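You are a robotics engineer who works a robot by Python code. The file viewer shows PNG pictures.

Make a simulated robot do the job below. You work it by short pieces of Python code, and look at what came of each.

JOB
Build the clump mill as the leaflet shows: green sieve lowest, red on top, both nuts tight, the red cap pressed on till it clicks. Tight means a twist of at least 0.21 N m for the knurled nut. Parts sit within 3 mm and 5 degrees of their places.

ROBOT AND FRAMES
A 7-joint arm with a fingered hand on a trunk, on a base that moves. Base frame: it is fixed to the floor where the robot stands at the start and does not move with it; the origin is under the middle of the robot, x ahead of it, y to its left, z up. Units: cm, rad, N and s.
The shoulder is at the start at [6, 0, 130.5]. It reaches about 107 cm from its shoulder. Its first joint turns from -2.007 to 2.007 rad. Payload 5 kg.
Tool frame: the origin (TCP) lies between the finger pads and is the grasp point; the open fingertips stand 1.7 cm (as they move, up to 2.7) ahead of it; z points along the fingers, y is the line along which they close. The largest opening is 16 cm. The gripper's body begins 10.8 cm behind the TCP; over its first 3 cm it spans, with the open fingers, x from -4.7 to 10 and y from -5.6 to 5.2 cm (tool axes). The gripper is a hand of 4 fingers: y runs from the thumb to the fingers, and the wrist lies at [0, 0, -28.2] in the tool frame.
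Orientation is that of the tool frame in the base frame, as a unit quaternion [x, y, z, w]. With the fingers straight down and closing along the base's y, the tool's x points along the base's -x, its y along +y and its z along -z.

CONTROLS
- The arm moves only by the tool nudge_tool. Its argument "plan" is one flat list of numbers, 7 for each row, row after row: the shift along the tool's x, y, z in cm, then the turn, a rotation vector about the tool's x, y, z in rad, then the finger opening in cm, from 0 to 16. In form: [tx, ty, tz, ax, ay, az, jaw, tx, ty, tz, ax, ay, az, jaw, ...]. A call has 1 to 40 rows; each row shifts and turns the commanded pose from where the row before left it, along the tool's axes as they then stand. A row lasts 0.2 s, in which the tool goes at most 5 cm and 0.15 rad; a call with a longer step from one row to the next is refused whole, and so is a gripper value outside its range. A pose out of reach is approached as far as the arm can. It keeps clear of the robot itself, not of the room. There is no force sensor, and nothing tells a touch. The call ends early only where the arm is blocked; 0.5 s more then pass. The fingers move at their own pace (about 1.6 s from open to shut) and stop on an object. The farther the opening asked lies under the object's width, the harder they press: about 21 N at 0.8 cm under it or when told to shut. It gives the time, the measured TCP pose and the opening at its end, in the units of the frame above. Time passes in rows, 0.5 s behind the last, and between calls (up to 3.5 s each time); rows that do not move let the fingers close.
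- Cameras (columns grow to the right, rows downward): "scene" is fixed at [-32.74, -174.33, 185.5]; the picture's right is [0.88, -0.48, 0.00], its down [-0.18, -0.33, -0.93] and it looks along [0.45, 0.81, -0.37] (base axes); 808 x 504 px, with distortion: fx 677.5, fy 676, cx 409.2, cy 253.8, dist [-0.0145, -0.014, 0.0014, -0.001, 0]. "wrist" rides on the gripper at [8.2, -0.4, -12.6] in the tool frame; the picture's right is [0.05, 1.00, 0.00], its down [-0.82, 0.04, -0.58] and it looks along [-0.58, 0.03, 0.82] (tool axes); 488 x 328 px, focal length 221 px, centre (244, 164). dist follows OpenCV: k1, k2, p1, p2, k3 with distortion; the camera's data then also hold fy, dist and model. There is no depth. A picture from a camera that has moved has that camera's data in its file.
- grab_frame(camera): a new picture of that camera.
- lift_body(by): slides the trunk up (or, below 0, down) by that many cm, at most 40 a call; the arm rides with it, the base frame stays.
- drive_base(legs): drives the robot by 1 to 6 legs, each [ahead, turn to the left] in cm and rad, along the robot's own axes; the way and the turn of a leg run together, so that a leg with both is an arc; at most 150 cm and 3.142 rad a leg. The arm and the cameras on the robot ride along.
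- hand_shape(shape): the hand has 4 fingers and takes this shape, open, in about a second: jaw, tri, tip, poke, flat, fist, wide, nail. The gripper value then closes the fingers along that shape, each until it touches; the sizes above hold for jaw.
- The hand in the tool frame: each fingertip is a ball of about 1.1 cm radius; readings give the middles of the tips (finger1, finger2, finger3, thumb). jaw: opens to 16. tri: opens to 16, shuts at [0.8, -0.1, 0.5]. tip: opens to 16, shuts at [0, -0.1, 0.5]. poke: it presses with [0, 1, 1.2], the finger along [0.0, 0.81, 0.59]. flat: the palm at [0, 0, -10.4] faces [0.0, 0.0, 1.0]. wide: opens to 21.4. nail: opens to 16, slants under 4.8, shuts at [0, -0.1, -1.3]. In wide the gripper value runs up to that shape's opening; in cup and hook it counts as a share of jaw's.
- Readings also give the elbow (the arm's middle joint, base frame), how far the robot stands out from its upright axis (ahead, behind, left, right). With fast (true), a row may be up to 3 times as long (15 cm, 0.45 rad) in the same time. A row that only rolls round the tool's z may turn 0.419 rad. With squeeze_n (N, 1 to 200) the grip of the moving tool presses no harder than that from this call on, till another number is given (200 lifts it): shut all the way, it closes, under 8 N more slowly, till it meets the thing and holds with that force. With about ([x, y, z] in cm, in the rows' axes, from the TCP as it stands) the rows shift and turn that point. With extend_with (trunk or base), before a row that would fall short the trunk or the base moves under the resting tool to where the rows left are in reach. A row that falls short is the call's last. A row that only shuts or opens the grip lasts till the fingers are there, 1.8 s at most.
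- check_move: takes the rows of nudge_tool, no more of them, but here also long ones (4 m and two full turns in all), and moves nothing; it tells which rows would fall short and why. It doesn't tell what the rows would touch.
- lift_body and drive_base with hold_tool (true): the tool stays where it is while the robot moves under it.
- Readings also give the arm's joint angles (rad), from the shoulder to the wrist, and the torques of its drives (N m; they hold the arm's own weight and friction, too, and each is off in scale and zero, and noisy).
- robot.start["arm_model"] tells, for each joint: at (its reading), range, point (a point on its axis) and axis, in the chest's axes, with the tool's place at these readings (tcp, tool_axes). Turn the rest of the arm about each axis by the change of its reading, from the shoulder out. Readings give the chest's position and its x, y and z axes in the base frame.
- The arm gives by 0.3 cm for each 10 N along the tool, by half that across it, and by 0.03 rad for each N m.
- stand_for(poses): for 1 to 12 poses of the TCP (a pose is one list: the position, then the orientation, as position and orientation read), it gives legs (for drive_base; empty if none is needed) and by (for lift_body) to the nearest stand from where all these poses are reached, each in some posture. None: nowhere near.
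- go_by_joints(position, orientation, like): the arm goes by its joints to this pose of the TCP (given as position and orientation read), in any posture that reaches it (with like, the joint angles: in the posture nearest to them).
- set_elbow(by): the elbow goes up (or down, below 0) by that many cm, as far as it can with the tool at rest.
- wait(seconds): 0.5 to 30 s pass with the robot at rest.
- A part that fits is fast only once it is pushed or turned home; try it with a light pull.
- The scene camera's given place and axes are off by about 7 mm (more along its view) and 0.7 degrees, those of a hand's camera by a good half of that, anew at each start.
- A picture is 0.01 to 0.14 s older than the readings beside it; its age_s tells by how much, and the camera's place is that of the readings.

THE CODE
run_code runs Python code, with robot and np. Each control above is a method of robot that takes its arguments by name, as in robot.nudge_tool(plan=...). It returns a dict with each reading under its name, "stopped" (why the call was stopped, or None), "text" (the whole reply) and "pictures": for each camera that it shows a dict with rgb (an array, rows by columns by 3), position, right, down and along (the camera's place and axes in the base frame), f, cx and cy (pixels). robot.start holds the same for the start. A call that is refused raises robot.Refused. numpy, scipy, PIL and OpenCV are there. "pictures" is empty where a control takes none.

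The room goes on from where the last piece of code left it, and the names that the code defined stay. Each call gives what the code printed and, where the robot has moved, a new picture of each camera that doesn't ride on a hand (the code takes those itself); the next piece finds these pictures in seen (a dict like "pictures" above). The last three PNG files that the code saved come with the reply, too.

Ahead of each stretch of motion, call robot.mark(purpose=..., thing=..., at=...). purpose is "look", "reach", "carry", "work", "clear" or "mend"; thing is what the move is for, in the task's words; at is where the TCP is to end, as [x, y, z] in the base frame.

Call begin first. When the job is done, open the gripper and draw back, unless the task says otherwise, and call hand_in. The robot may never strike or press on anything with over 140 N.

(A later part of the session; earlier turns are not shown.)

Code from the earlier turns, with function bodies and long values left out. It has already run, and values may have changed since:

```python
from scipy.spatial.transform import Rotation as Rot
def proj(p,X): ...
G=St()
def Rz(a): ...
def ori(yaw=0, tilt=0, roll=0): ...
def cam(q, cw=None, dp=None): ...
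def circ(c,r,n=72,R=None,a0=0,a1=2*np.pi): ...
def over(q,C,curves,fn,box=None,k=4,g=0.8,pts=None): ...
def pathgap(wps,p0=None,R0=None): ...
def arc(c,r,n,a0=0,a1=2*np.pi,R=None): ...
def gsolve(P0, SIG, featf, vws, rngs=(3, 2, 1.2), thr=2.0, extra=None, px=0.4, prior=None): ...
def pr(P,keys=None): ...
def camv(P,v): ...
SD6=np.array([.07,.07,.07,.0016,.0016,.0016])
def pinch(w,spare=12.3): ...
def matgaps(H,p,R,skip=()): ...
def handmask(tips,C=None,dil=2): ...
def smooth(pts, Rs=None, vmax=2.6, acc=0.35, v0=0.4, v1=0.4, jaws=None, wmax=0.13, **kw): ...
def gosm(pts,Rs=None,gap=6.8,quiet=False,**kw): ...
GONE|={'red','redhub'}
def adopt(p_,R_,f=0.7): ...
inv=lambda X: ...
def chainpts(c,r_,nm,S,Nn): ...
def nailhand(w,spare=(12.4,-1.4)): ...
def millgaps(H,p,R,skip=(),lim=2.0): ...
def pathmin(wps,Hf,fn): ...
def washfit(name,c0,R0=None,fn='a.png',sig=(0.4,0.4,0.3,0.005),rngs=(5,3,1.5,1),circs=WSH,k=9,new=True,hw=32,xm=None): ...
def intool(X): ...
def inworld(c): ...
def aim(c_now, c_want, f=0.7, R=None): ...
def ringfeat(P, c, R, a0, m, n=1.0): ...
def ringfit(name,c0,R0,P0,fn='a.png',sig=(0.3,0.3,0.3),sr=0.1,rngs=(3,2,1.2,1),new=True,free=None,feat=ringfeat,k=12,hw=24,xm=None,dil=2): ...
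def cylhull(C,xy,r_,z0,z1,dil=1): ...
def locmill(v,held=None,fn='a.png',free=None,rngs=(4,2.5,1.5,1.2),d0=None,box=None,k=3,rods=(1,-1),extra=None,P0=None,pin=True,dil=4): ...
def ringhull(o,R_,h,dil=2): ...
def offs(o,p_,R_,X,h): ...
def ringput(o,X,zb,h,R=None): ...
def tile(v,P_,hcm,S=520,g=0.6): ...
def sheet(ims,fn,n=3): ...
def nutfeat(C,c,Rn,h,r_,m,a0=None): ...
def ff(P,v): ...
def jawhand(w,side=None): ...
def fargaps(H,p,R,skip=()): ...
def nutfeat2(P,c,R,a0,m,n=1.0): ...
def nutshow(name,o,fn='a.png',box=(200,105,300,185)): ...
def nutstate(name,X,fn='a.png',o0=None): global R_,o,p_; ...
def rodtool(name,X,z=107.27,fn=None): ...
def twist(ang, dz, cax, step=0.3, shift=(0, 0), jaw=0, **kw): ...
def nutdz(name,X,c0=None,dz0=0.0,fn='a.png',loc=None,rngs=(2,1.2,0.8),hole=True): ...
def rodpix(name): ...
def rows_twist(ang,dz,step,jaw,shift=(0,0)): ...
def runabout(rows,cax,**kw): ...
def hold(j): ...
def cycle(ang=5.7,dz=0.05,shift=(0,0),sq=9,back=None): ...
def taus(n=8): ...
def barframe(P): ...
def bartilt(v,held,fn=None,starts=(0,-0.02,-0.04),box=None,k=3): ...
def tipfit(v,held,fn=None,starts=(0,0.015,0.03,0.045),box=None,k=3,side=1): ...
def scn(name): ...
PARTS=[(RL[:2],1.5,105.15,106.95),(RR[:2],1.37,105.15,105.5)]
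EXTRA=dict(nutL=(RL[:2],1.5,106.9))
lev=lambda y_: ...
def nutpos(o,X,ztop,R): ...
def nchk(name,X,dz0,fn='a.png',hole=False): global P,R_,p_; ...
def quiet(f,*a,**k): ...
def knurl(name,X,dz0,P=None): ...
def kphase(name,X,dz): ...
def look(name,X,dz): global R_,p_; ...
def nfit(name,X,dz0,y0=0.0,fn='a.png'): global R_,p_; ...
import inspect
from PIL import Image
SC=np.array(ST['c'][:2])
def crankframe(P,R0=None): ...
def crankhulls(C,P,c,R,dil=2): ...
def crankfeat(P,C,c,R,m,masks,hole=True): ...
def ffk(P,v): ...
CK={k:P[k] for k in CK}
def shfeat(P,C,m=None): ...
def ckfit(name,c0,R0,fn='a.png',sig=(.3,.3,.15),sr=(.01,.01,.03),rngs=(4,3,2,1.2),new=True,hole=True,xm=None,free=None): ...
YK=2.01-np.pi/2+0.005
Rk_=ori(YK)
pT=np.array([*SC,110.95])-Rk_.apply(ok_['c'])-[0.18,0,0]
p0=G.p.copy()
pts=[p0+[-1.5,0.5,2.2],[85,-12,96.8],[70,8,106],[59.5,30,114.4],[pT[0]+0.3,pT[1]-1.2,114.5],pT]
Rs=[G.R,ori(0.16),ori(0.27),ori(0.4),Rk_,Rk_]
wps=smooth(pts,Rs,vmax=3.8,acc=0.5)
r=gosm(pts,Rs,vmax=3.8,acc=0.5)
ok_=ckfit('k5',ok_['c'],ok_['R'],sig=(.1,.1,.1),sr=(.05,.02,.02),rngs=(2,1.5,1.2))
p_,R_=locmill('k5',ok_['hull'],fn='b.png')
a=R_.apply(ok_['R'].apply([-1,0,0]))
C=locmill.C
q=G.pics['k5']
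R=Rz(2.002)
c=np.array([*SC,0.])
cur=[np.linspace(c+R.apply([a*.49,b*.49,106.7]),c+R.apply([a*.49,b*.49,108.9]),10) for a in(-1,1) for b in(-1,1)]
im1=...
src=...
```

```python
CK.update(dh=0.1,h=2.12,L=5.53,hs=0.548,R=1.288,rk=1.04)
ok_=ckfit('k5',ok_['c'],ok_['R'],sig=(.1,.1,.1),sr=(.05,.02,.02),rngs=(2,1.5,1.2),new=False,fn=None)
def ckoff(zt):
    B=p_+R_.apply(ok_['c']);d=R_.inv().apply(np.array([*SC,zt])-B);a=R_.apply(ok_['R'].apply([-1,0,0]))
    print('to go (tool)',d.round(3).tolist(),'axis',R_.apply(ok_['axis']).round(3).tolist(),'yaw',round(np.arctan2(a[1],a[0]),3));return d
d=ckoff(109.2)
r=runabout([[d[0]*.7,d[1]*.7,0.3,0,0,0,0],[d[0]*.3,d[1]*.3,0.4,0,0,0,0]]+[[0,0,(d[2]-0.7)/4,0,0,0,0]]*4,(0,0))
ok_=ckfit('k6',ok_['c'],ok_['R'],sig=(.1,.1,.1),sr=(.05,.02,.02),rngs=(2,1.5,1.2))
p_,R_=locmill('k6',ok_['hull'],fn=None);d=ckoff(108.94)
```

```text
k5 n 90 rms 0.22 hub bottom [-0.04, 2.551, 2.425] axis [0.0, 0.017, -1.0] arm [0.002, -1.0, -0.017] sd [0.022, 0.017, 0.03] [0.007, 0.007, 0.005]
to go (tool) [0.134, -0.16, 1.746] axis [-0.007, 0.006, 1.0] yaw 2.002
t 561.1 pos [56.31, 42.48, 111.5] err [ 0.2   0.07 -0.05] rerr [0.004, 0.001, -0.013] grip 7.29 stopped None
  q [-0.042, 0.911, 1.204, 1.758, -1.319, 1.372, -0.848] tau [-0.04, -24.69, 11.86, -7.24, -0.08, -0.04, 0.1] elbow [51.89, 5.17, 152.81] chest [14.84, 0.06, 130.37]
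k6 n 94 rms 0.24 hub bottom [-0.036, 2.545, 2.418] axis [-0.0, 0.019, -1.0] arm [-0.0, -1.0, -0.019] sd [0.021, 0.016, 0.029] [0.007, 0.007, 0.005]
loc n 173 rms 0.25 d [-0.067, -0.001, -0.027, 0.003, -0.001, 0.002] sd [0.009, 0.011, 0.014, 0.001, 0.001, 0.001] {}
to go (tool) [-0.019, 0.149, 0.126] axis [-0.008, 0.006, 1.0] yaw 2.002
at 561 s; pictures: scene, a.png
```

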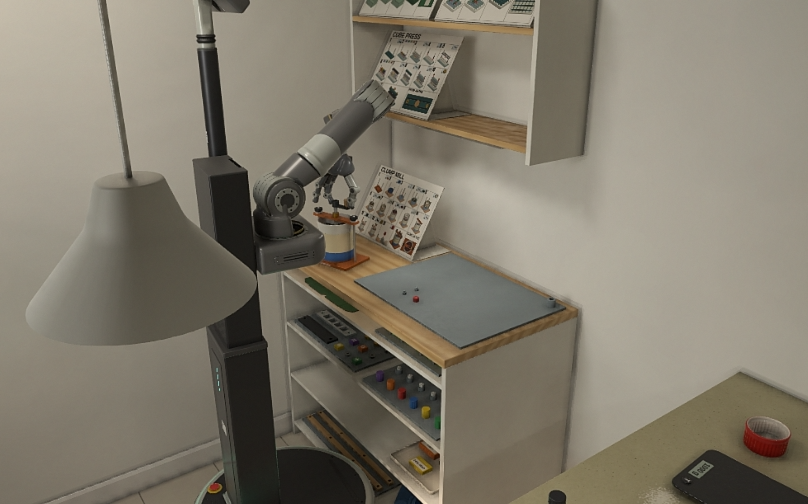

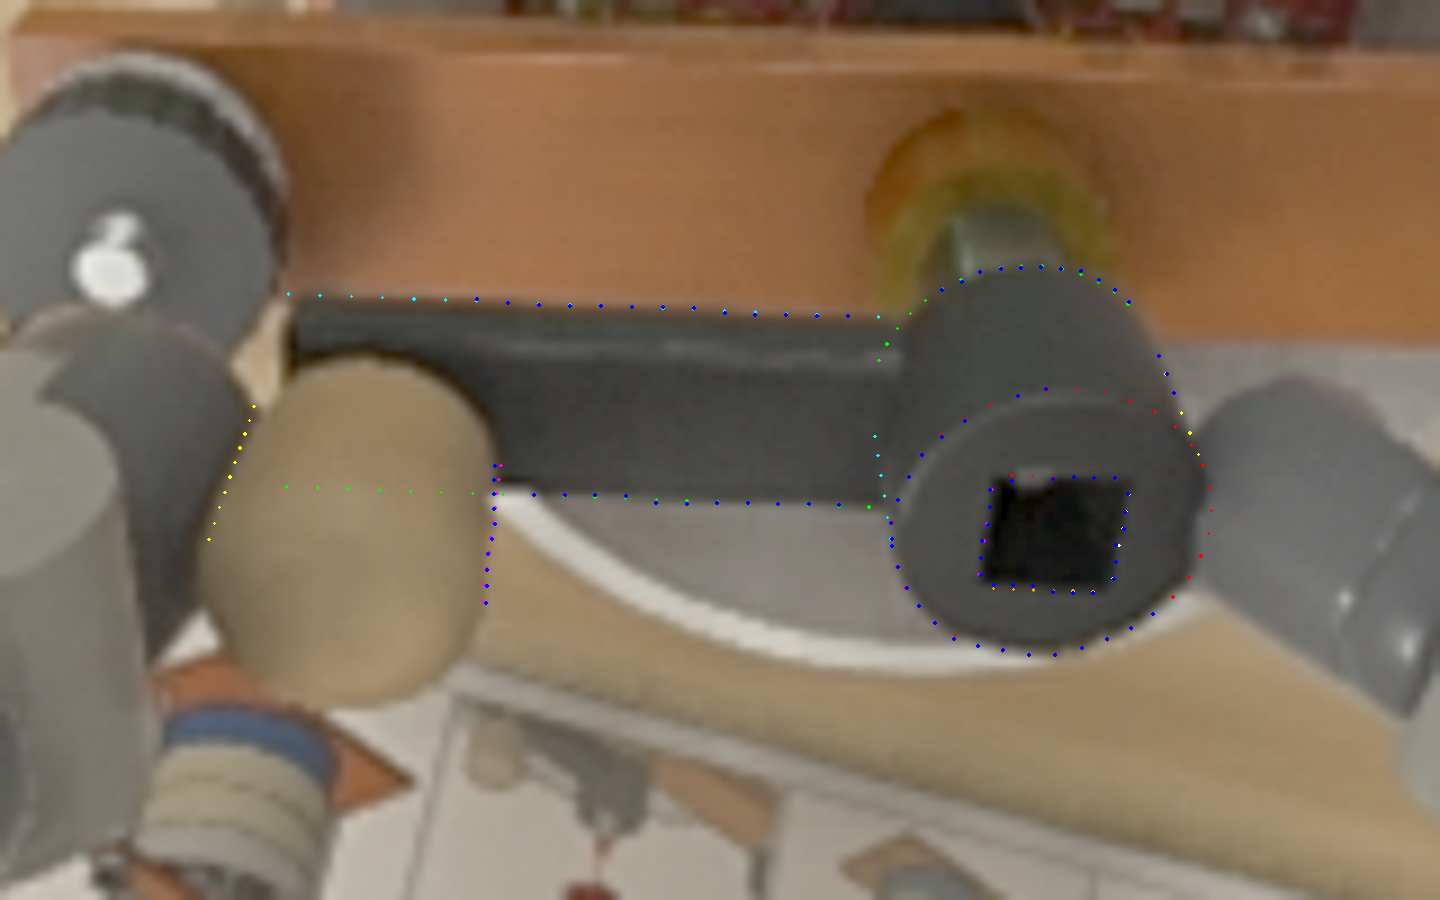

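```python
r=runabout([[-0.02,0.13,0,0,0,0,0],[0,0,0.06,0,0,0,0]],(0,0))
ok_=ckfit('k7',ok_['c'],ok_['R'],sig=(.1,.1,.1),sr=(.05,.02,.02),rngs=(2,1.5,1.2),fn=None)
p_,R_=locmill('k7',ok_['hull'],fn=None);d=ckoff(108.94)
if abs(d[0])<0.09 and abs(d[1])<0.09:
    r=runabout([[d[0]*.6,d[1]*.6,0.12,0,0,0,0],[0,0,0.16,0,0,0,0],[0,0,0.2,0,0,0,0],[0,0,0.2,0,0,0,0]],(0,0))
    ok_=ckfit('k8',ok_['c'],ok_['R'],sig=(.1,.1,.2),sr=(.05,.04,.02),rngs=(3,2,1.2),hole=False)
    p_,R_=locmill('k8',ok_['hull'],fn=None);d=ckoff(106.7)
```

```text
t 561.7 pos [56.3, 42.55, 111.46] err [ 0.23  0.01 -0.03] rerr [0.004, 0.001, -0.013] grip 7.29 stopped None
  q [-0.047, 0.913, 1.203, 1.754, -1.319, 1.374, -0.848] tau [0.42, -25.33, 11.51, -6.61, 0.0, 0.04, 0.13] elbow [52.19, 5.55, 152.93] chest [14.84, 0.08, 130.37]
k7 n 95 rms 0.25 hub bottom [-0.039, 2.547, 2.417] axis [0.001, 0.018, -1.0] arm [-0.0, -1.0, -0.018] sd [0.021, 0.016, 0.029] [0.007, 0.007, 0.005]
loc n 189 rms 0.25 d [0.135, -0.051, -0.013, 0.004, -0.001, 0.003] sd [0.009, 0.01, 0.013, 0.001, 0.001, 0.001] {}
to go (tool) [0.026, -0.035, 0.089] axis [-0.008, 0.005, 1.0] yaw 2.005
t 562.7 pos [56.26, 42.52, 110.86] err [0.19 0.01 0.05] rerr [0.004, 0.001, -0.013] grip 7.29 stopped None
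  q [-0.051, 0.92, 1.196, 1.758, -1.325, 1.361, -0.838] tau [0.48, -24.38, 11.63, -6.28, 0.12, -0.02, 0.15] elbow [52.2, 5.86, 152.63] chest [14.84, 0.06, 130.37]
k8 n 69 rms 0.24 hub bottom [0.012, 2.526, 2.351] axis [-0.002, 0.026, -1.0] arm [0.001, -1.0, -0.026] sd [0.023, 0.017, 0.035] [0.009, 0.009, 0.006]
loc n 190 rms 0.26 d [0.027, -0.103, 0.032, 0.002, -0.0, 0.001] sd [0.009, 0.01, 0.012, 0.001, 0.001, 0.001] {}
to go (tool) [-0.027, -0.002, 1.777] axis [-0.009, 0.014, 1.0] yaw 2.003
at 563 s; pictures: scene, a.png
```

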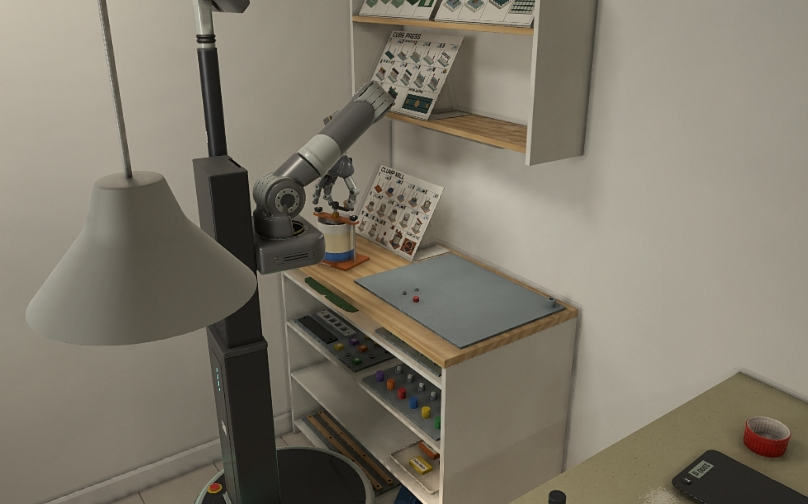

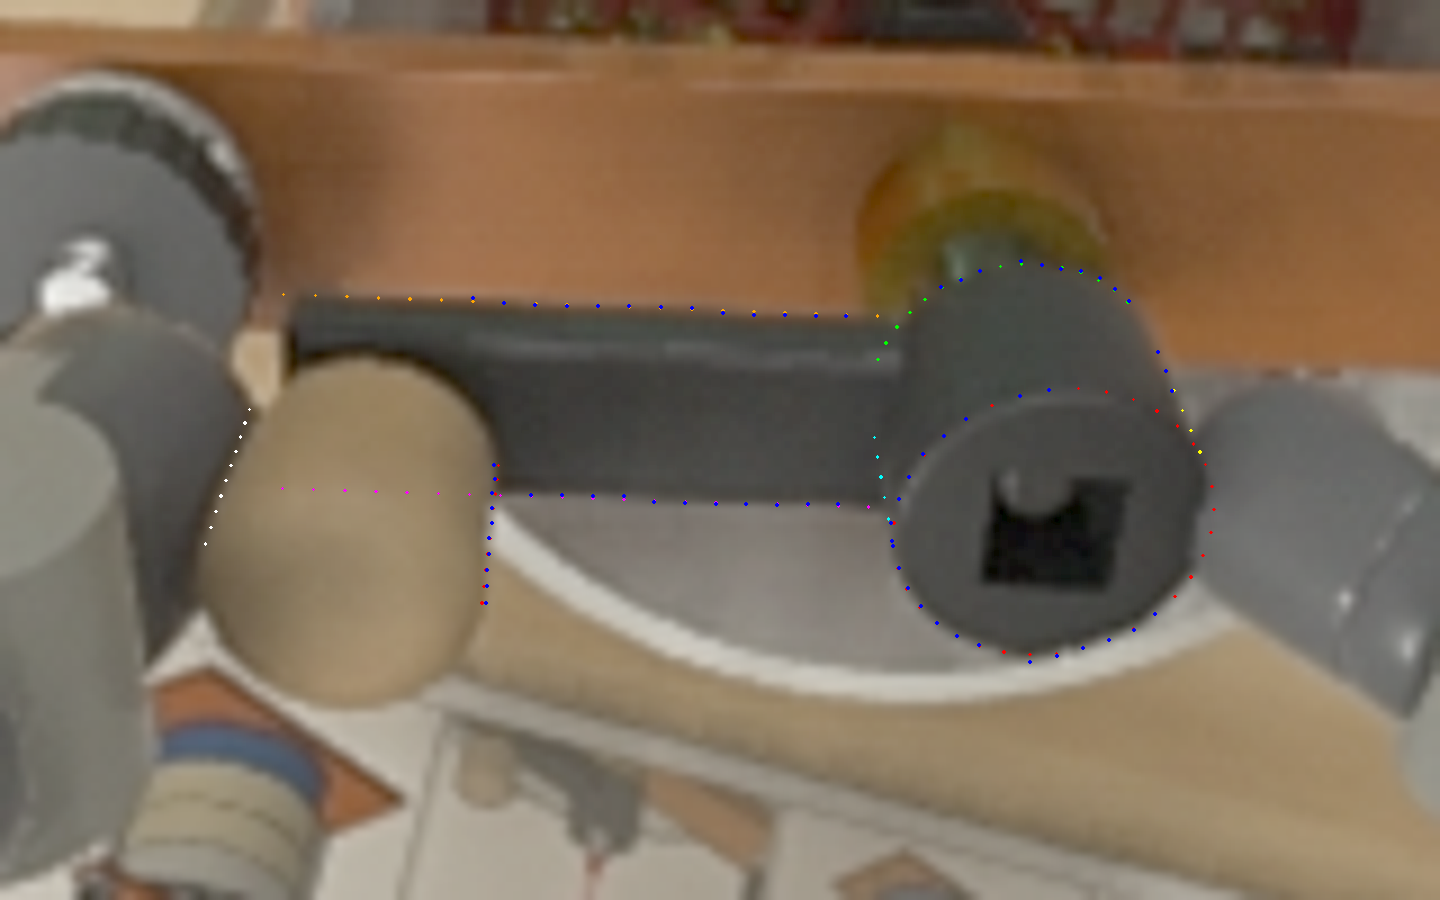

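```python
print(millgaps(pinch(7.4,9.4),np.array([56.26,42.52,109.12]),G.R,skip=('shaft','bush')),millgaps(pinch(8.6,11),np.array([56.26,42.52,109.12]),G.R,skip=('shaft','bush')))
r=runabout([[-0.01,0,0.3,0,0,0,0],[-0.01,0,0.45,0,0,0,0],[0,0,0.45,0,0,0,0],[0,0,0.3,0,0,0,0],[0,0,0.18,0,0,0,0]],(0,0))
ok_=ckfit('k9',ok_['c'],ok_['R'],sig=(.1,.1,.2),sr=(.05,.04,.02),rngs=(3,2,1.2),hole=False)
p_,R_=locmill('k9',ok_['hull'],fn=None);d=ckoff(106.7)
```

```text
{'rodR': (0.5, 'th'), 'nutL': (1.5, 'f3'), 'nutR': (0.7, 'th')} {'rodR': (0.4, 'th'), 'nutL': (1.9, 'f3'), 'nutR': (0.7, 'th')}
t 564.2 pos [56.43, 42.51, 109.34] err [ 0.35 -0.01  0.21] rerr [0.004, 0.001, -0.013] grip 7.29 stopped None
  q [-0.061, 0.939, 1.173, 1.765, -1.337, 1.333, -0.817] tau [0.78, -25.19, 11.19, -6.64, -0.16, -0.04, 0.13] elbow [52.59, 5.9, 152.2] chest [14.84, 0.06, 130.37]
k9 n 72 rms 0.27 hub bottom [0.025, 2.512, 2.312] axis [0.005, 0.03, -1.0] arm [0.007, -1.0, -0.03] sd [0.023, 0.017, 0.035] [0.008, 0.009, 0.006]
loc n 195 rms 0.26 d [0.012, -0.019, 0.015, 0.003, -0.002, 0.002] sd [0.007, 0.008, 0.01, 0.001, 0.001, 0.001] {}
to go (tool) [-0.002, 0.022, 0.169] axis [-0.018, 0.014, 1.0] yaw 1.997
at 564 s; pictures: scene, a.png
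```

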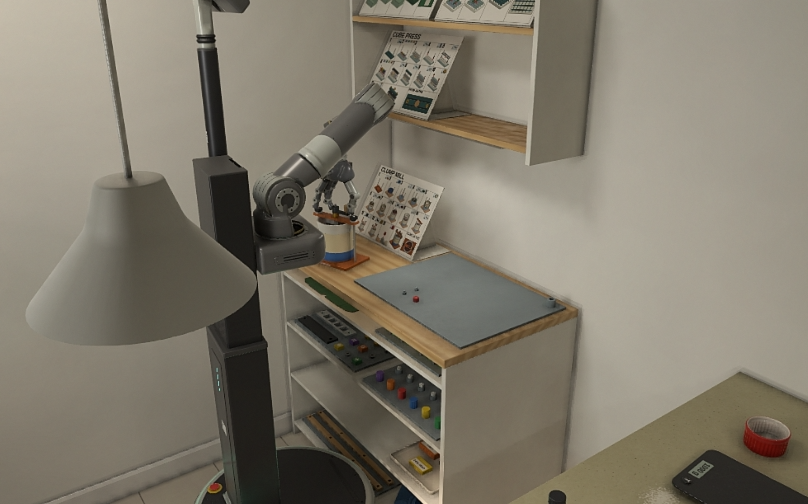

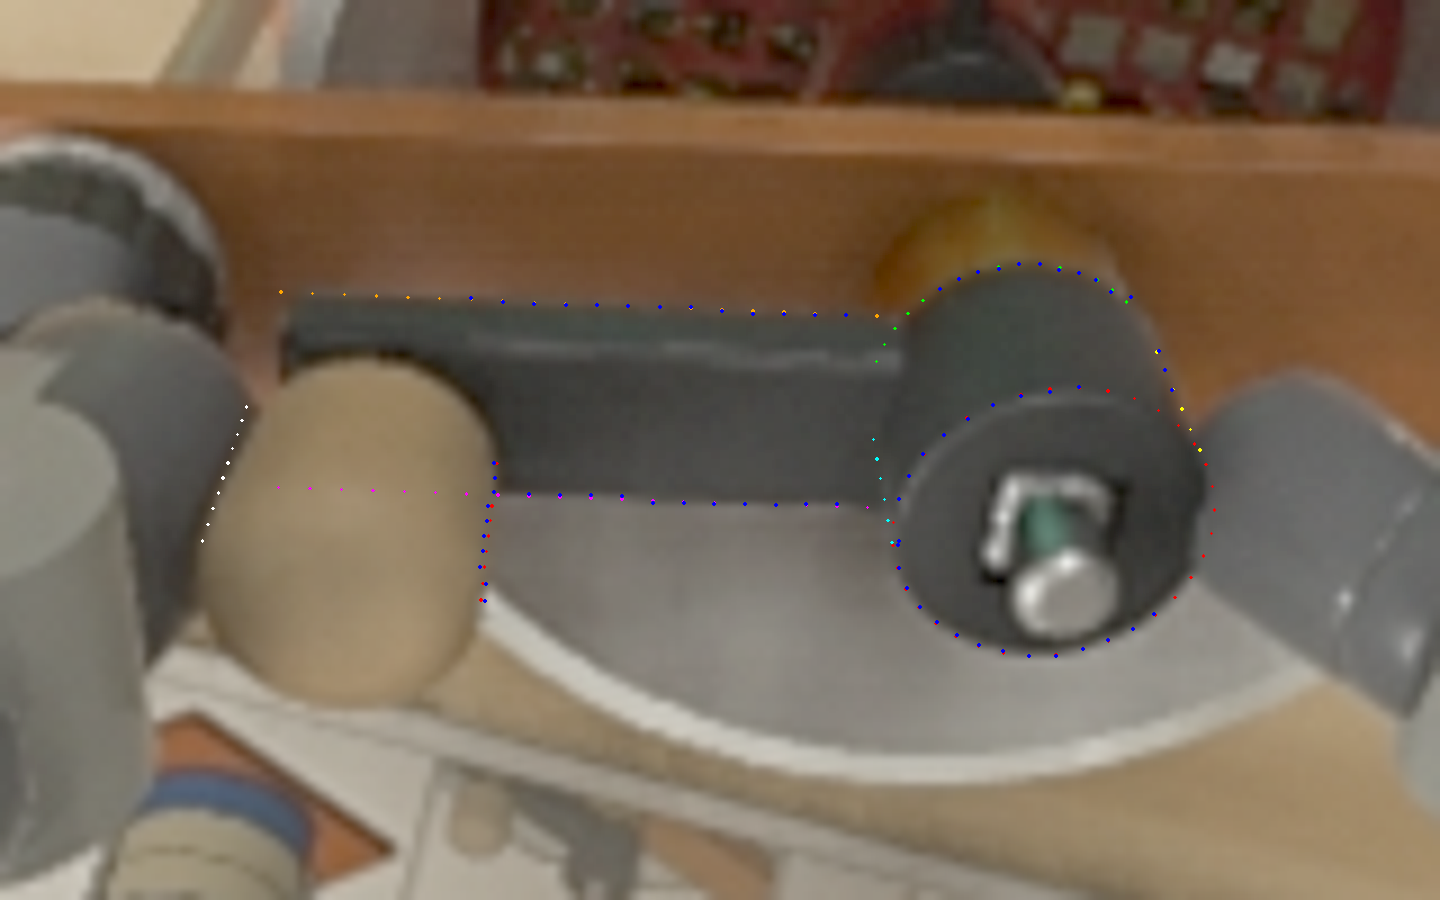

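```python
r=runabout([[0,0,0.13,0,0,0,0]],(0,0))
robot.mark(purpose='clear',thing='crank',at=[56.3,42.5,113.5])
r=runabout(hold(8.8),(0,0))
ok_=ckfit('k10',ok_['c'],ok_['R'],sig=(.1,.1,.2),sr=(.05,.04,.03),rngs=(3,2,1.2),hole=False)
p_,R_=locmill('k10',ok_['hull'],fn=None);d=ckoff(106.7);Ck10=locmill.C
ims=[]
for k in('w1','w2','w3'):
    q=G.pics[k];C=cam(q);u,v=proj(C,np.array([[63.1,-1.72,89.5]]))[0];print(k,u,v,np.round(q['position'],1))
    ims.append(Image.fromarray((255*(np.array(q['rgb'])/255.)**0.6).astype(np.uint8)).crop((int(u-25),int(v-25),int(u+25),int(v+25))).resize((500,500),Image.LANCZOS))
cand=[]
for k,q in G.pics.items():
    try:
        C=cam(q);X=np.array([63.1,-1.72,89.5]);u,v=proj(C,X[None])[0];dd=np.linalg.norm(X-np.array(C['position']))
        if 15<u<473 and 15<v<313 and dd<30 and (X-np.array(C['position']))@np.array(C['along'])>0: cand.append((k,round(dd,1),int(u),int(v),round(float(np.arcsin((C['position'][2]-89.5)/dd)),2)))
    except Exception as e: pass
print(cand)
sheet(ims,'b.png',3)
```

```text
t 564.9 pos [56.47, 42.43, 109.03] err [ 0.39 -0.09  0.03] rerr [0.006, -0.001, -0.013] grip 7.03 stopped None
  q [-0.059, 0.941, 1.171, 1.766, -1.337, 1.33, -0.817] tau [1.25, -24.48, 11.77, -6.06, 0.15, 0.11, -0.04] elbow [52.59, 5.9, 152.2] chest [14.84, 0.06, 130.37]
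t 566.5 pos [56.46, 42.43, 109.02] err [ 0.38 -0.09  0.02] rerr [0.004, -0.001, -0.015] grip 9.02 stopped None
  q [-0.059, 0.941, 1.171, 1.766, -1.337, 1.33, -0.817] tau [0.81, -24.62, 11.32, -5.79, 0.09, 0.02, 0.15] elbow [52.59, 5.9, 152.2] chest [14.84, 0.05, 130.37]
k10 n 87 rms 0.26 hub bottom [0.038, 2.506, 2.266] axis [-0.003, -0.029, -1.0] arm [0.057, -0.998, 0.028] sd [0.02, 0.014, 0.025] [0.007, 0.008, 0.005]
loc n 204 rms 0.26 d [0.002, -0.035, -0.038, 0.003, -0.003, 0.002] sd [0.007, 0.008, 0.01, 0.001, 0.001, 0.001] {}
to go (tool) [0.019, 0.116, 0.119] axis [0.014, -0.035, 0.999] yaw 1.947
w1 212.4798731508717 91.54030803852083 [ 60.1   2.1 104.8]
w2 204.94394742575346 92.4764005225915 [ 60.6   2.1 103.2]
w3 209.8980163717688 84.29654724718178 [ 60.5   2.1 105.3]
[('B', np.float64(29.1), 285, 45, 1.37), ('b1', np.float64(19.0), 179, 169, 0.88), ('b2', np.float64(17.4), 172, 188, 0.79), ('b3', np.float64(17.5), 171, 190, 0.79), ('b4', np.float64(18.1), 175, 181, 0.82), ('w1', np.float64(16.7), 212, 91, 1.25), ('w2', np.float64(15.1), 204, 92, 1.23), ('w3', np.float64(17.0), 209, 84, 1.27), ('w9', np.float64(15.4), 193, 73, 1.26), ('w10', np.float64(13.0), 185, 84, 1.21), ('w11', np.float64(15.3), 192, 74, 1.26)]
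at 567 s; pictures: scene, a.png, b.png
```

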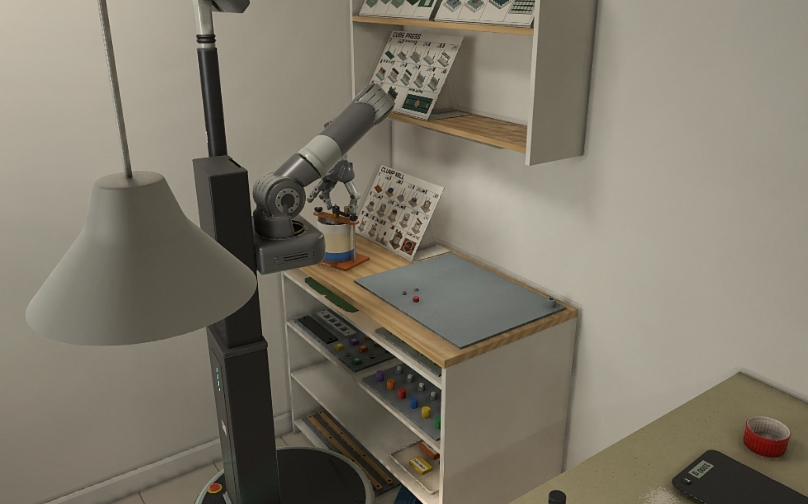

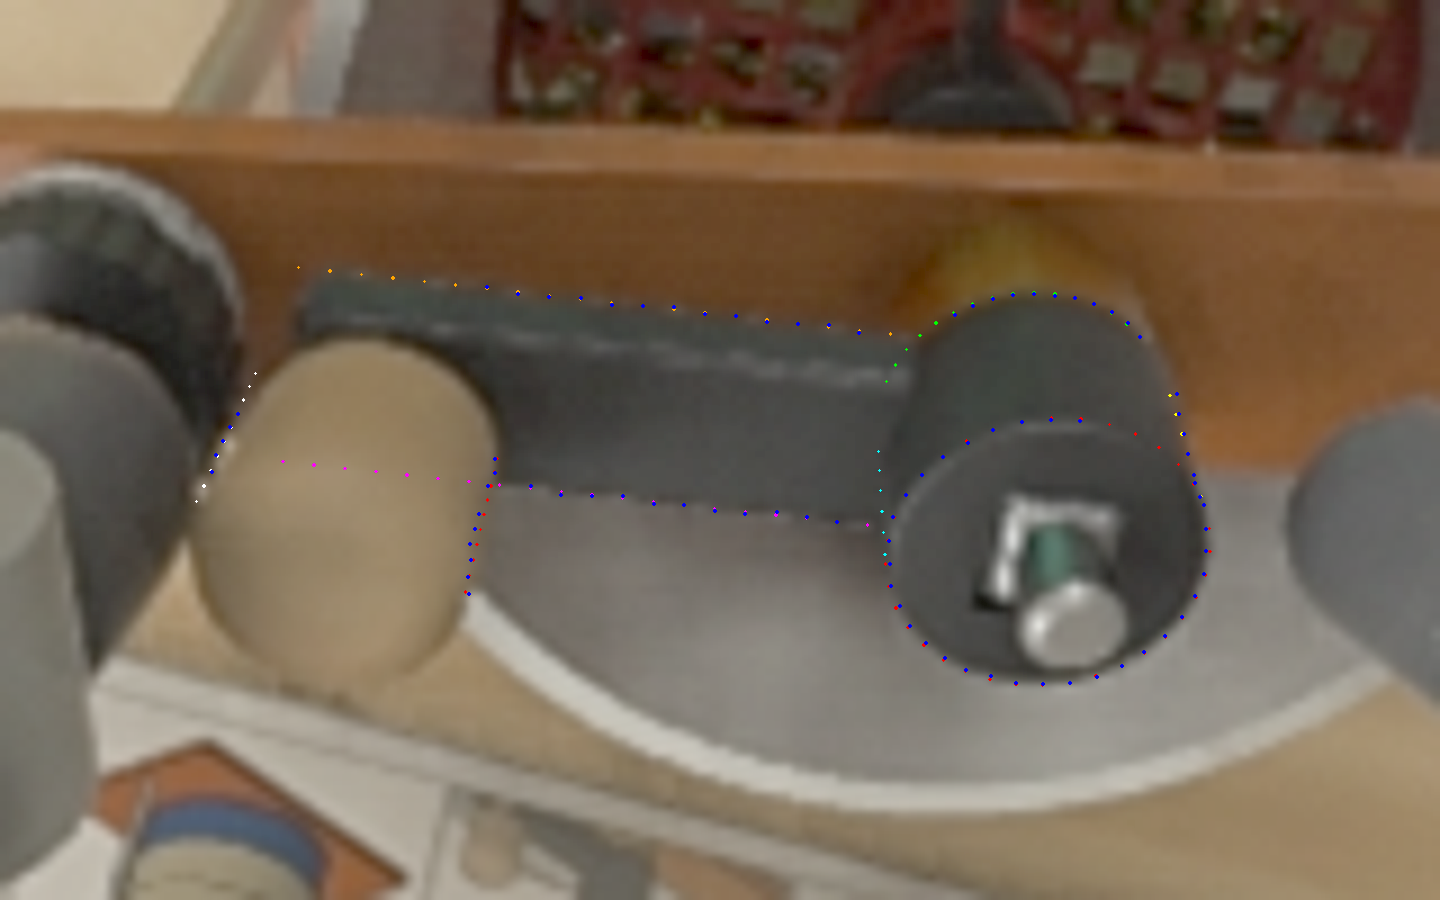

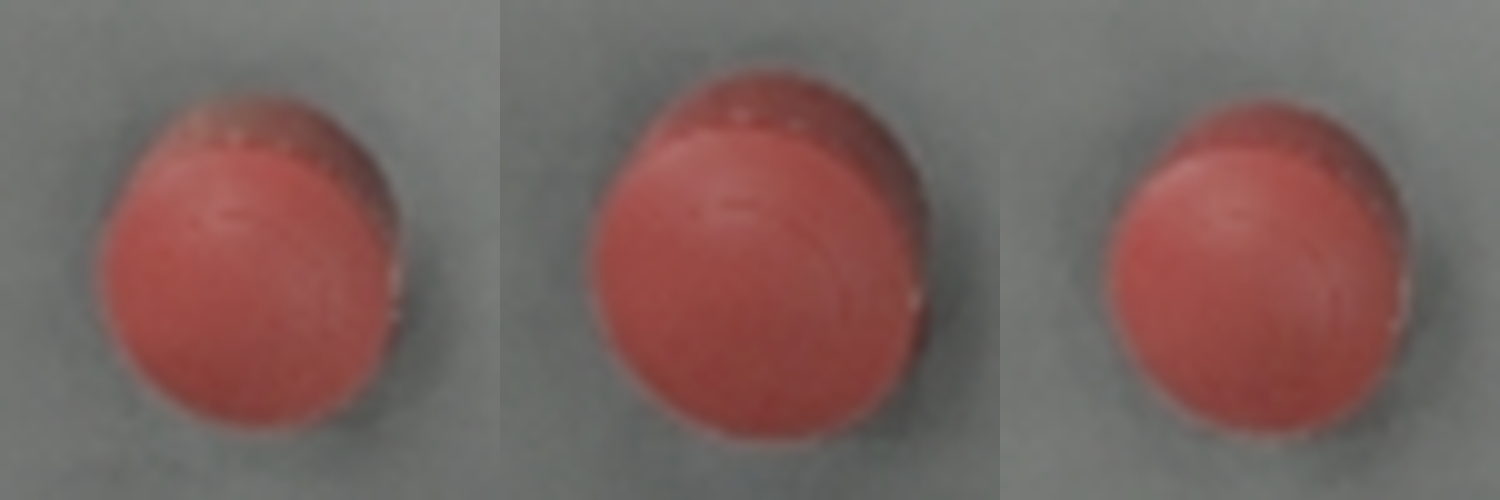

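```python
def capfeat(P,c,R,a0,m,n=1.0):
    # c: centre of the top edge circle
    Ro,h=P['R'],P['h'];cb=c+R.apply([0,0,-h])
    return [(*arc(c,Ro,26,a0+1.5,a0+2*np.pi-1.5,R=R),None,m),(*arc(cb,Ro,22,a0-1.25,a0+1.25,R=R),None,m),(*arc(c,Ro-0.03,14,a0-1.0,a0+1.0,R=R),None,m)]
VW=['b1','b2','b4','w1','w2','w10']
def ffc(P,v):
    C=camv(P,v);cl=cam(G.pics[v])['position']-np.array([63.1,-1.72,90]);return C,capfeat(P,P['c'],Rz(0),np.arctan2(cl[1],cl[0]),handmask(G.pics[v]['tips'],dil=2))
P=dict(c=np.array([63.1,-1.72,90.05]),R=0.98,h=1.35,**{'d'+v:np.zeros(6) for v in VW})
P=gsolve(P,dict(c=np.array([.3,.3,.2]),R=.05,h=.2,**{'d'+v:SD6*1.2 for v in VW}),ffc,VW,rngs=(4,3,2,1.2),prior={'d'+v:np.zeros(6) for v in VW});pr(P)
ims=[]
for v in VW:
    C,F=ffc(P,v);u,w_=proj(C,P['c'][None]-[0,0,.6])[0]
    ims.append(over(G.pics[v],C,[f[0] for f in F],None,(int(u-25),int(w_-25),int(u+25),int(w_+25)),10,g=0.6,pts=P['_pts'][v]))
sheet(ims,'a.png',3);PCAP=P
```

```text
n 175 rms 0.15 {'c': [63.152, -1.805, 89.907], 'R': 1.015, 'h': 1.144, 'db1': [-0.0, 0.0, 0.0, -0.0, 0.0, 0.0], 'db2': [0.0, 0.0, -0.0, -0.0, 0.0, 0.0], 'db4': [0.0, 0.0, 0.0, 0.0, 0.0, -0.0], 'dw1': [-0.01, -0.0161, 0.0298, 0.0003, 0.0003, 0.0], 'dw2': [-0.0033, -0.0659, 0.0286, 0.0001, 0.0, 0.0002], 'dw10': [0.0093, 0.0887, -0.0332, -0.0002, 0.0, 0.0001]}
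at 567 s; pictures: a.png
```

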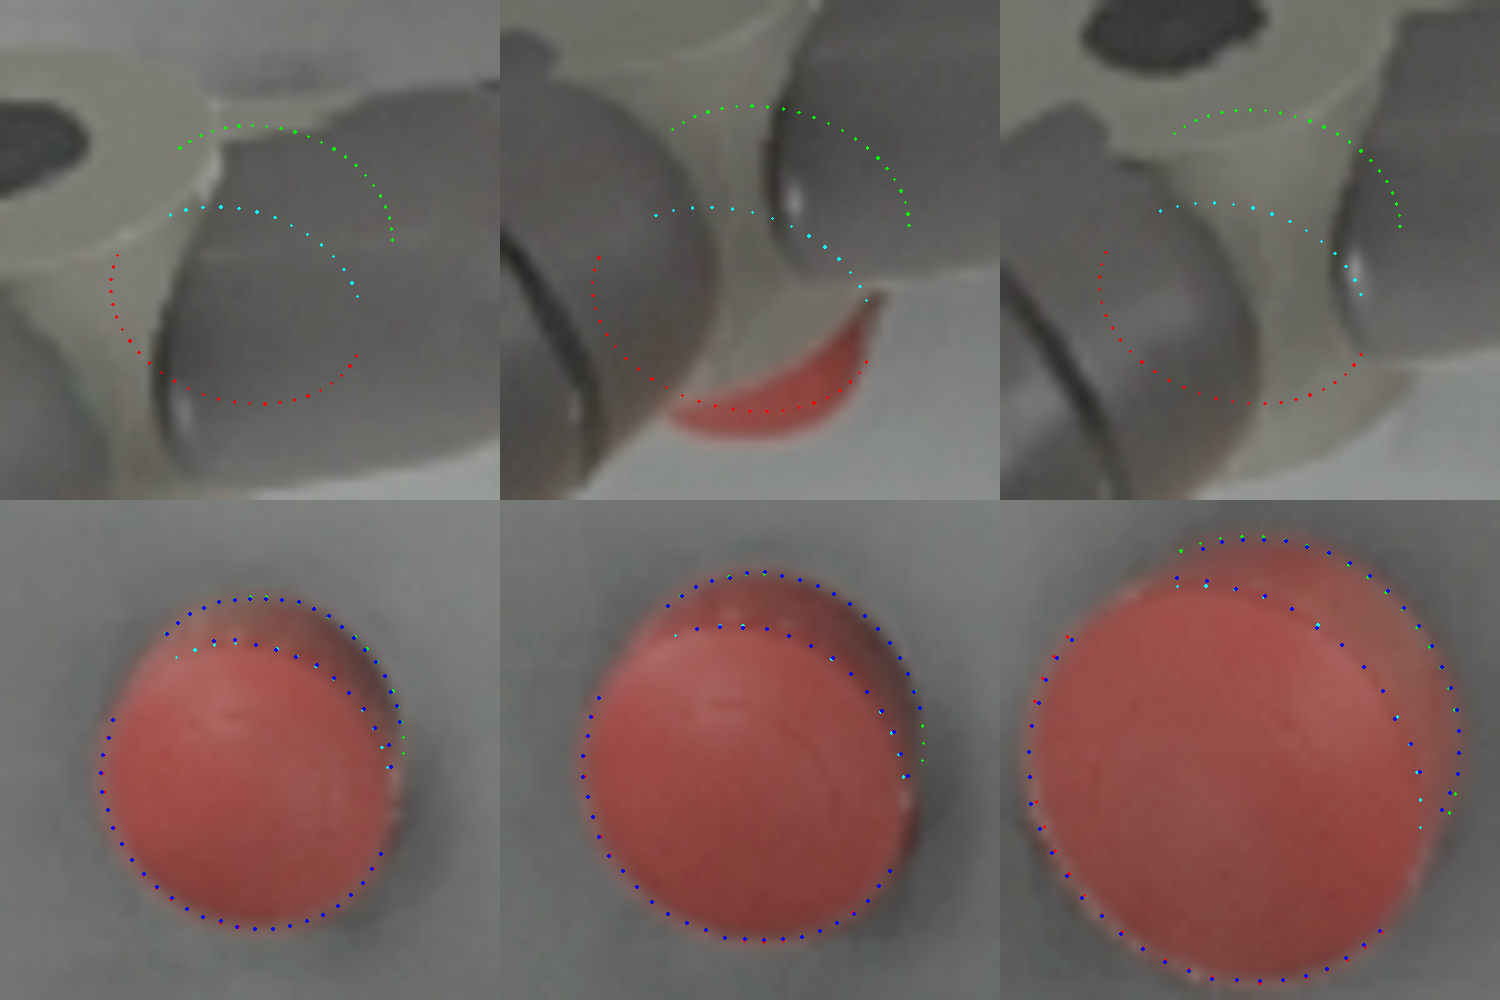

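```python
CP=dict(R=1.01,h=1.16);CAP=PCAP['c'].copy()
EXTRA['hub']=(SC,1.3,108.95);EXTRA['knob']=(SC+5.53*np.array([-np.cos(1.947),-np.sin(1.947)]),1.05,110.5)
GONE.add('bush') if isinstance(GONE,set) else GONE.append('bush')
p0=G.p.copy()
pts=[p0+[0,0,4.3],[58.5,32,113.6],[62.6,5.0,101.5],[CAP[0]+0.25,CAP[1]+0.1,95.0],[CAP[0]+0.25,CAP[1]+0.1,92.3]]
Rs=[G.R,ori(0.1),ori(-0.9),ori(-1.125),ori(-1.125)];jaws=[8.8,7.5,4,3.5,3.5]
wps=smooth(pts,Rs,vmax=4.0,acc=0.55,jaws=jaws)
print(pathmin(wps,lambda j:pinch(j),lambda H,p,R:millgaps(H,p,R)),pathmin(wps,lambda j:pinch(j),lambda H,p,R:matgaps(H,p,R)))
print(matgaps(pinch(1.6,9.4),np.array([*CAP[:2],90.5]),ori(-1.125)))
robot.mark(purpose='reach',thing='red cap',at=[float(CAP[0]),float(CAP[1]),90.5])
r=gosm(pts,Rs,vmax=4.0,acc=0.55,jaws=jaws)
Rt=Rot.from_quat(G.last['orientation']).inv()
oc=ringfit('c1',intool(CAP),Rt,CP,sig=(.3,.3,.15),sr=0.01,feat=capfeat,free=dict(R=.02,h=.06))
print(inworld(oc['c']))
```

```text
{'shaft': (1.1, 'f2', 0), 'rodR': (0.6, 'th', 0), 'nutR': (1.0, 'th', 0), 'bush': (1.6, 'f2', 0), 'hub': (0.5, 'f2', 0), 'knob': (0.4, 'th', 0)} {'cap': (1.3, 'th', 21), 'mat': (1.9, 'f2', 21)}
{'wash2': (0.7, 'f1'), 'cap': (-0.2, 'th'), 'mat': (0.1, 'f2')}
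22 rows, shelf 15.6
t 571.3 pos [63.27, -1.75, 92.27] err [-0.13 -0.04 -0.03] rerr [0.004, -0.005, -0.007] grip 3.44 stopped None
  q [0.761, 0.934, 0.794, 2.169, -1.468, 0.738, 0.367] tau [-0.22, -22.77, 8.38, -3.56, -0.17, -0.06, 0.15] elbow [46.57, -20.22, 151.09] chest [14.97, 0.12, 130.45]
c1 n 61 rms 0.16 c [-0.106, -0.015, 2.354] axis [-0.0, 0.008, -1.0] sd [0.075, 0.009, 0.129] [0.009, 0.009] {'R': 1.007, 'h': 1.167}
[63.31 -1.84 89.92]
at 571 s; pictures: scene, a.png
```

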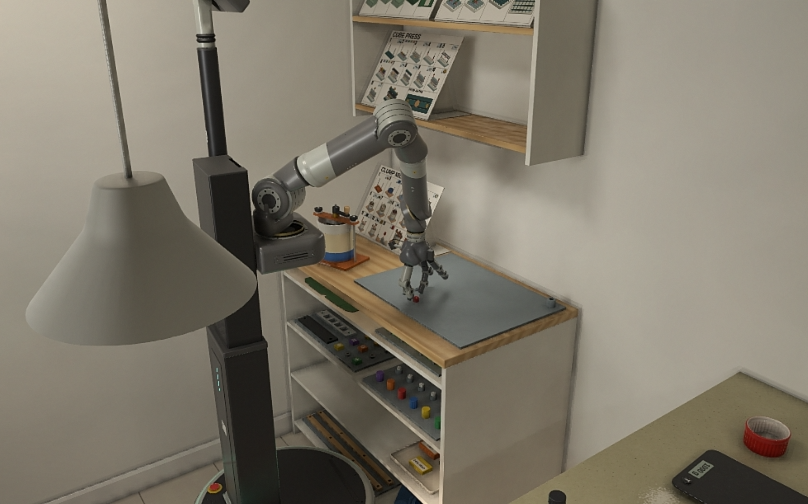

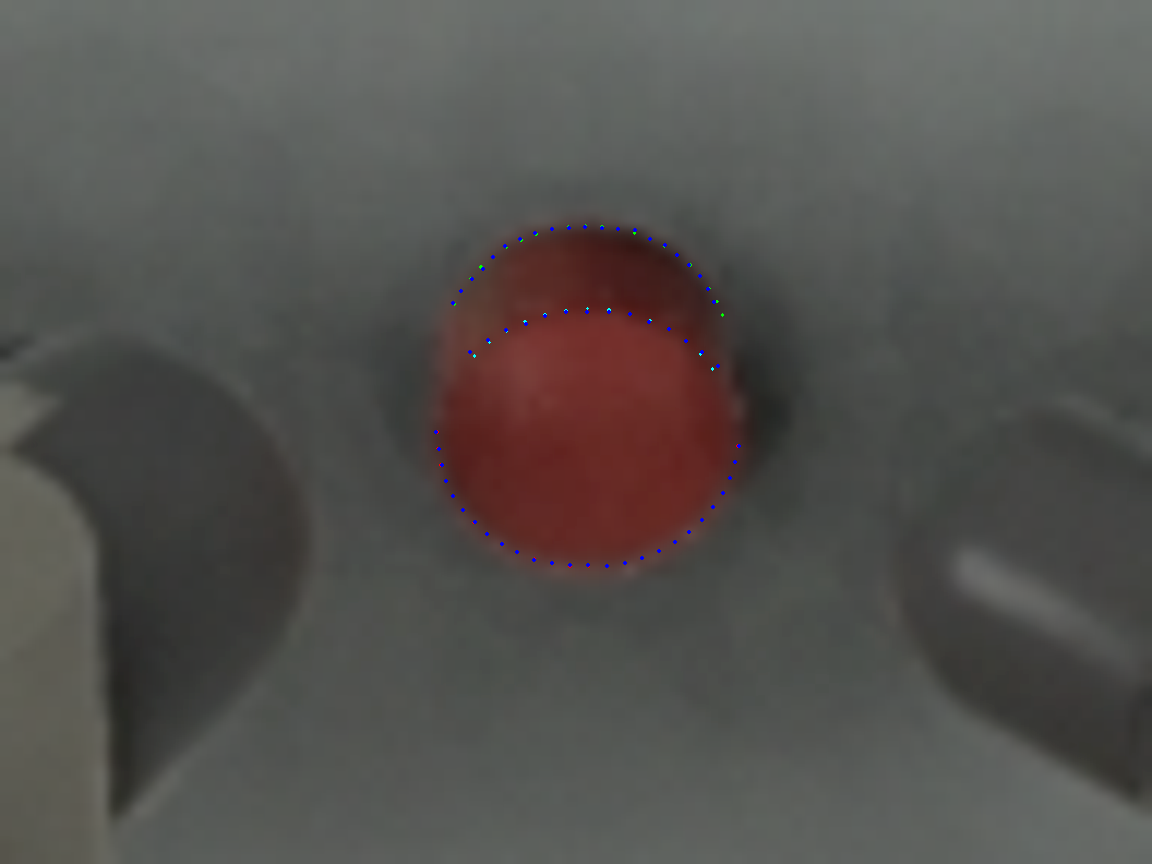

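```python
r=runabout([[-0.06,0.02,0.45,0,0,0,3.4],[-0.03,0,0.65,0,0,0,3.2],[0,0,0.45,0,0,0,3.0],[0,0,0.23,0,0,0,2.8]],(0,0))
Rt=Rot.from_quat(G.last['orientation']).inv()
oc=ringfit('c2',np.array([0,0,0.57]),Rt,CP,sig=(.2,.2,.1),sr=0.01,feat=capfeat)
print(inworld(oc['c']),G.pics['c2']['tips'])
```

```text
t 572.5 pos [63.08, -1.76, 90.61] err [-0.38  0.02  0.09] rerr [0.001, 0.002, -0.007] grip 2.71 stopped None
  q [0.74, 0.97, 0.766, 2.154, -1.511, 0.733, 0.4] tau [0.02, -22.07, 7.19, -3.46, -0.22, -0.61, 0.04] elbow [47.52, -20.36, 150.1] chest [14.94, 0.11, 130.43]
c2 n 51 rms 0.17 c [-0.038, -0.091, 0.591] axis [-0.005, 0.002, -1.0] sd [0.033, 0.009, 0.055] [0.008, 0.008] {}
[63.01 -1.83 90.02] [[3.06, 11.09, -0.47], [-0.03, 1.7, 0.36], [-2.95, 11.66, -0.93], [0.0, -2.44, 0.18]]
at 573 s; pictures: scene, a.png
```

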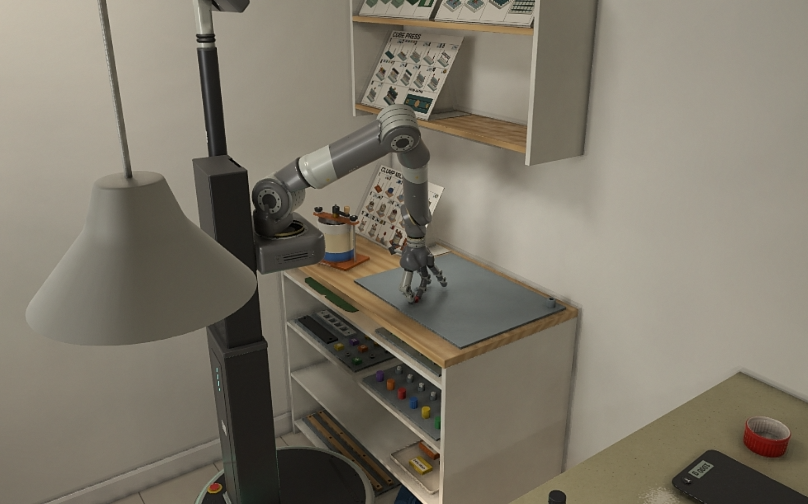

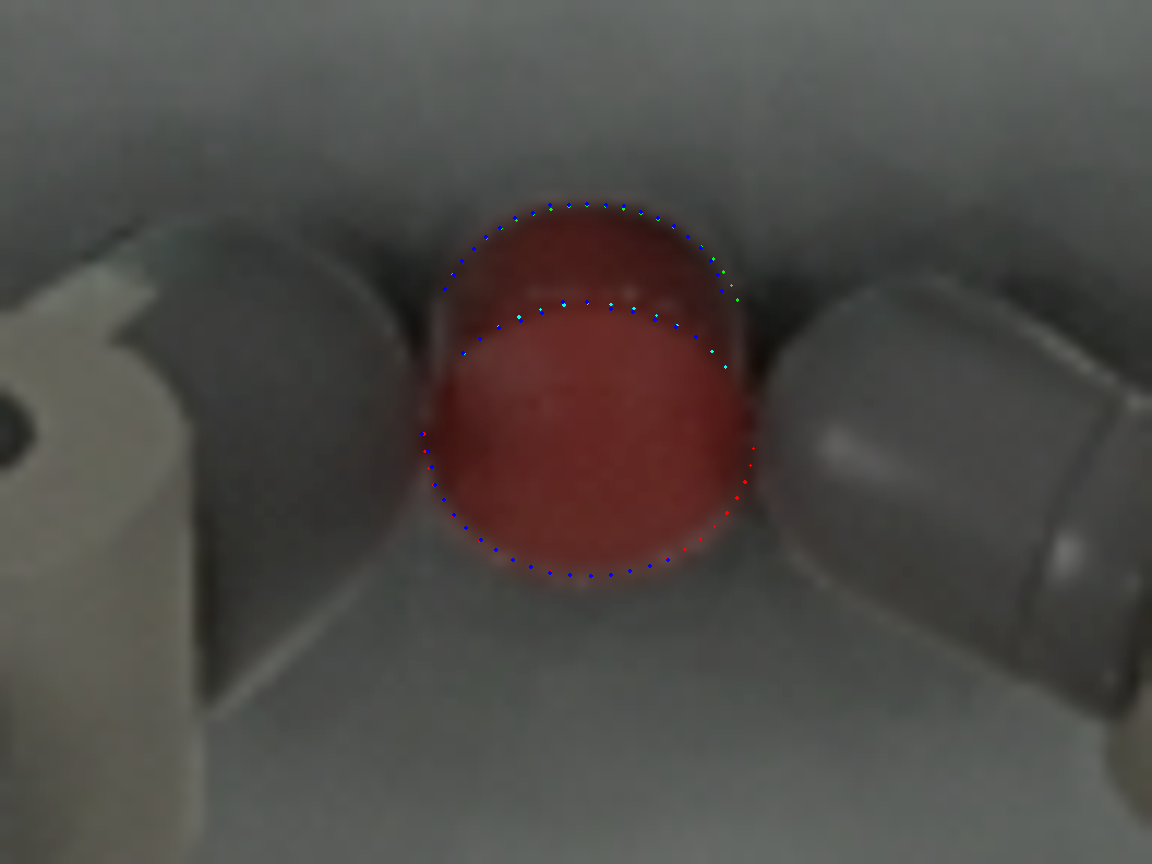

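```python
r=runabout(hold(0),(0,0),squeeze_n=5)
oc=ringfit('c3',oc['c'],oc['R'],CP,sig=(.15,.15,.1),sr=0.05,feat=capfeat,fn='b.png');print(G.pics['c3']['tips'])
robot.mark(purpose='carry',thing='red cap',at=[55.22,44.88,110.9])
r=runabout([[0,0,-0.4,0,0,0,0],[0,0,-0.8,0,0,0,0],[0,0,-0.8,0,0,0,0]],(0,0))
oc=ringfit('c4',oc['c'],oc['R'],CP,sig=(.2,.2,.3),sr=0.1,feat=capfeat)
print(inworld(oc['c']),G.pics['c4']['tips'])
```

```text
t 573.2 pos [63.23, -1.76, 90.87] err [-0.23  0.02  0.35] rerr [-0.001, 0.003, -0.007] grip 1.6 stopped None
  q [0.74, 0.969, 0.77, 2.152, -1.504, 0.738, 0.391] tau [-0.09, -20.52, 7.8, -3.06, -0.41, -1.08, 0.05] elbow [47.44, -20.58, 150.01] chest [14.9, 0.0, 130.43]
c3 n 48 rms 0.2 c [-0.022, -0.044, 0.691] axis [-0.025, 0.011, -1.0] sd [0.032, 0.012, 0.055] [0.013, 0.015] {}
[[3.04, 12.54, -1.51], [0.01, 1.81, 0.62], [-2.97, 12.53, -1.45], [0.05, -2.28, 0.48]]
t 574.4 pos [63.26, -1.64, 92.53] err [-0.2   0.14  0.01] rerr [0.007, -0.004, -0.007] grip 1.69 stopped None
  q [0.764, 0.932, 0.798, 2.169, -1.47, 0.742, 0.365] tau [0.59, -22.56, 9.04, -4.0, -0.03, 0.06, 0.1] elbow [46.25, -20.2, 151.58] chest [14.86, 0.11, 130.39]
c4 n 48 rms 0.17 c [-0.13, -0.036, 0.827] axis [0.002, 0.01, -1.0] sd [0.038, 0.013, 0.065] [0.013, 0.017] {}
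[63.29 -1.77 91.7 ] [[3.04, 11.26, -0.58], [-0.04, 1.82, 0.7], [-3.06, 11.05, -0.36], [0.0, -2.15, 0.44]]
at 574 s; pictures: scene, b.png, a.png
```

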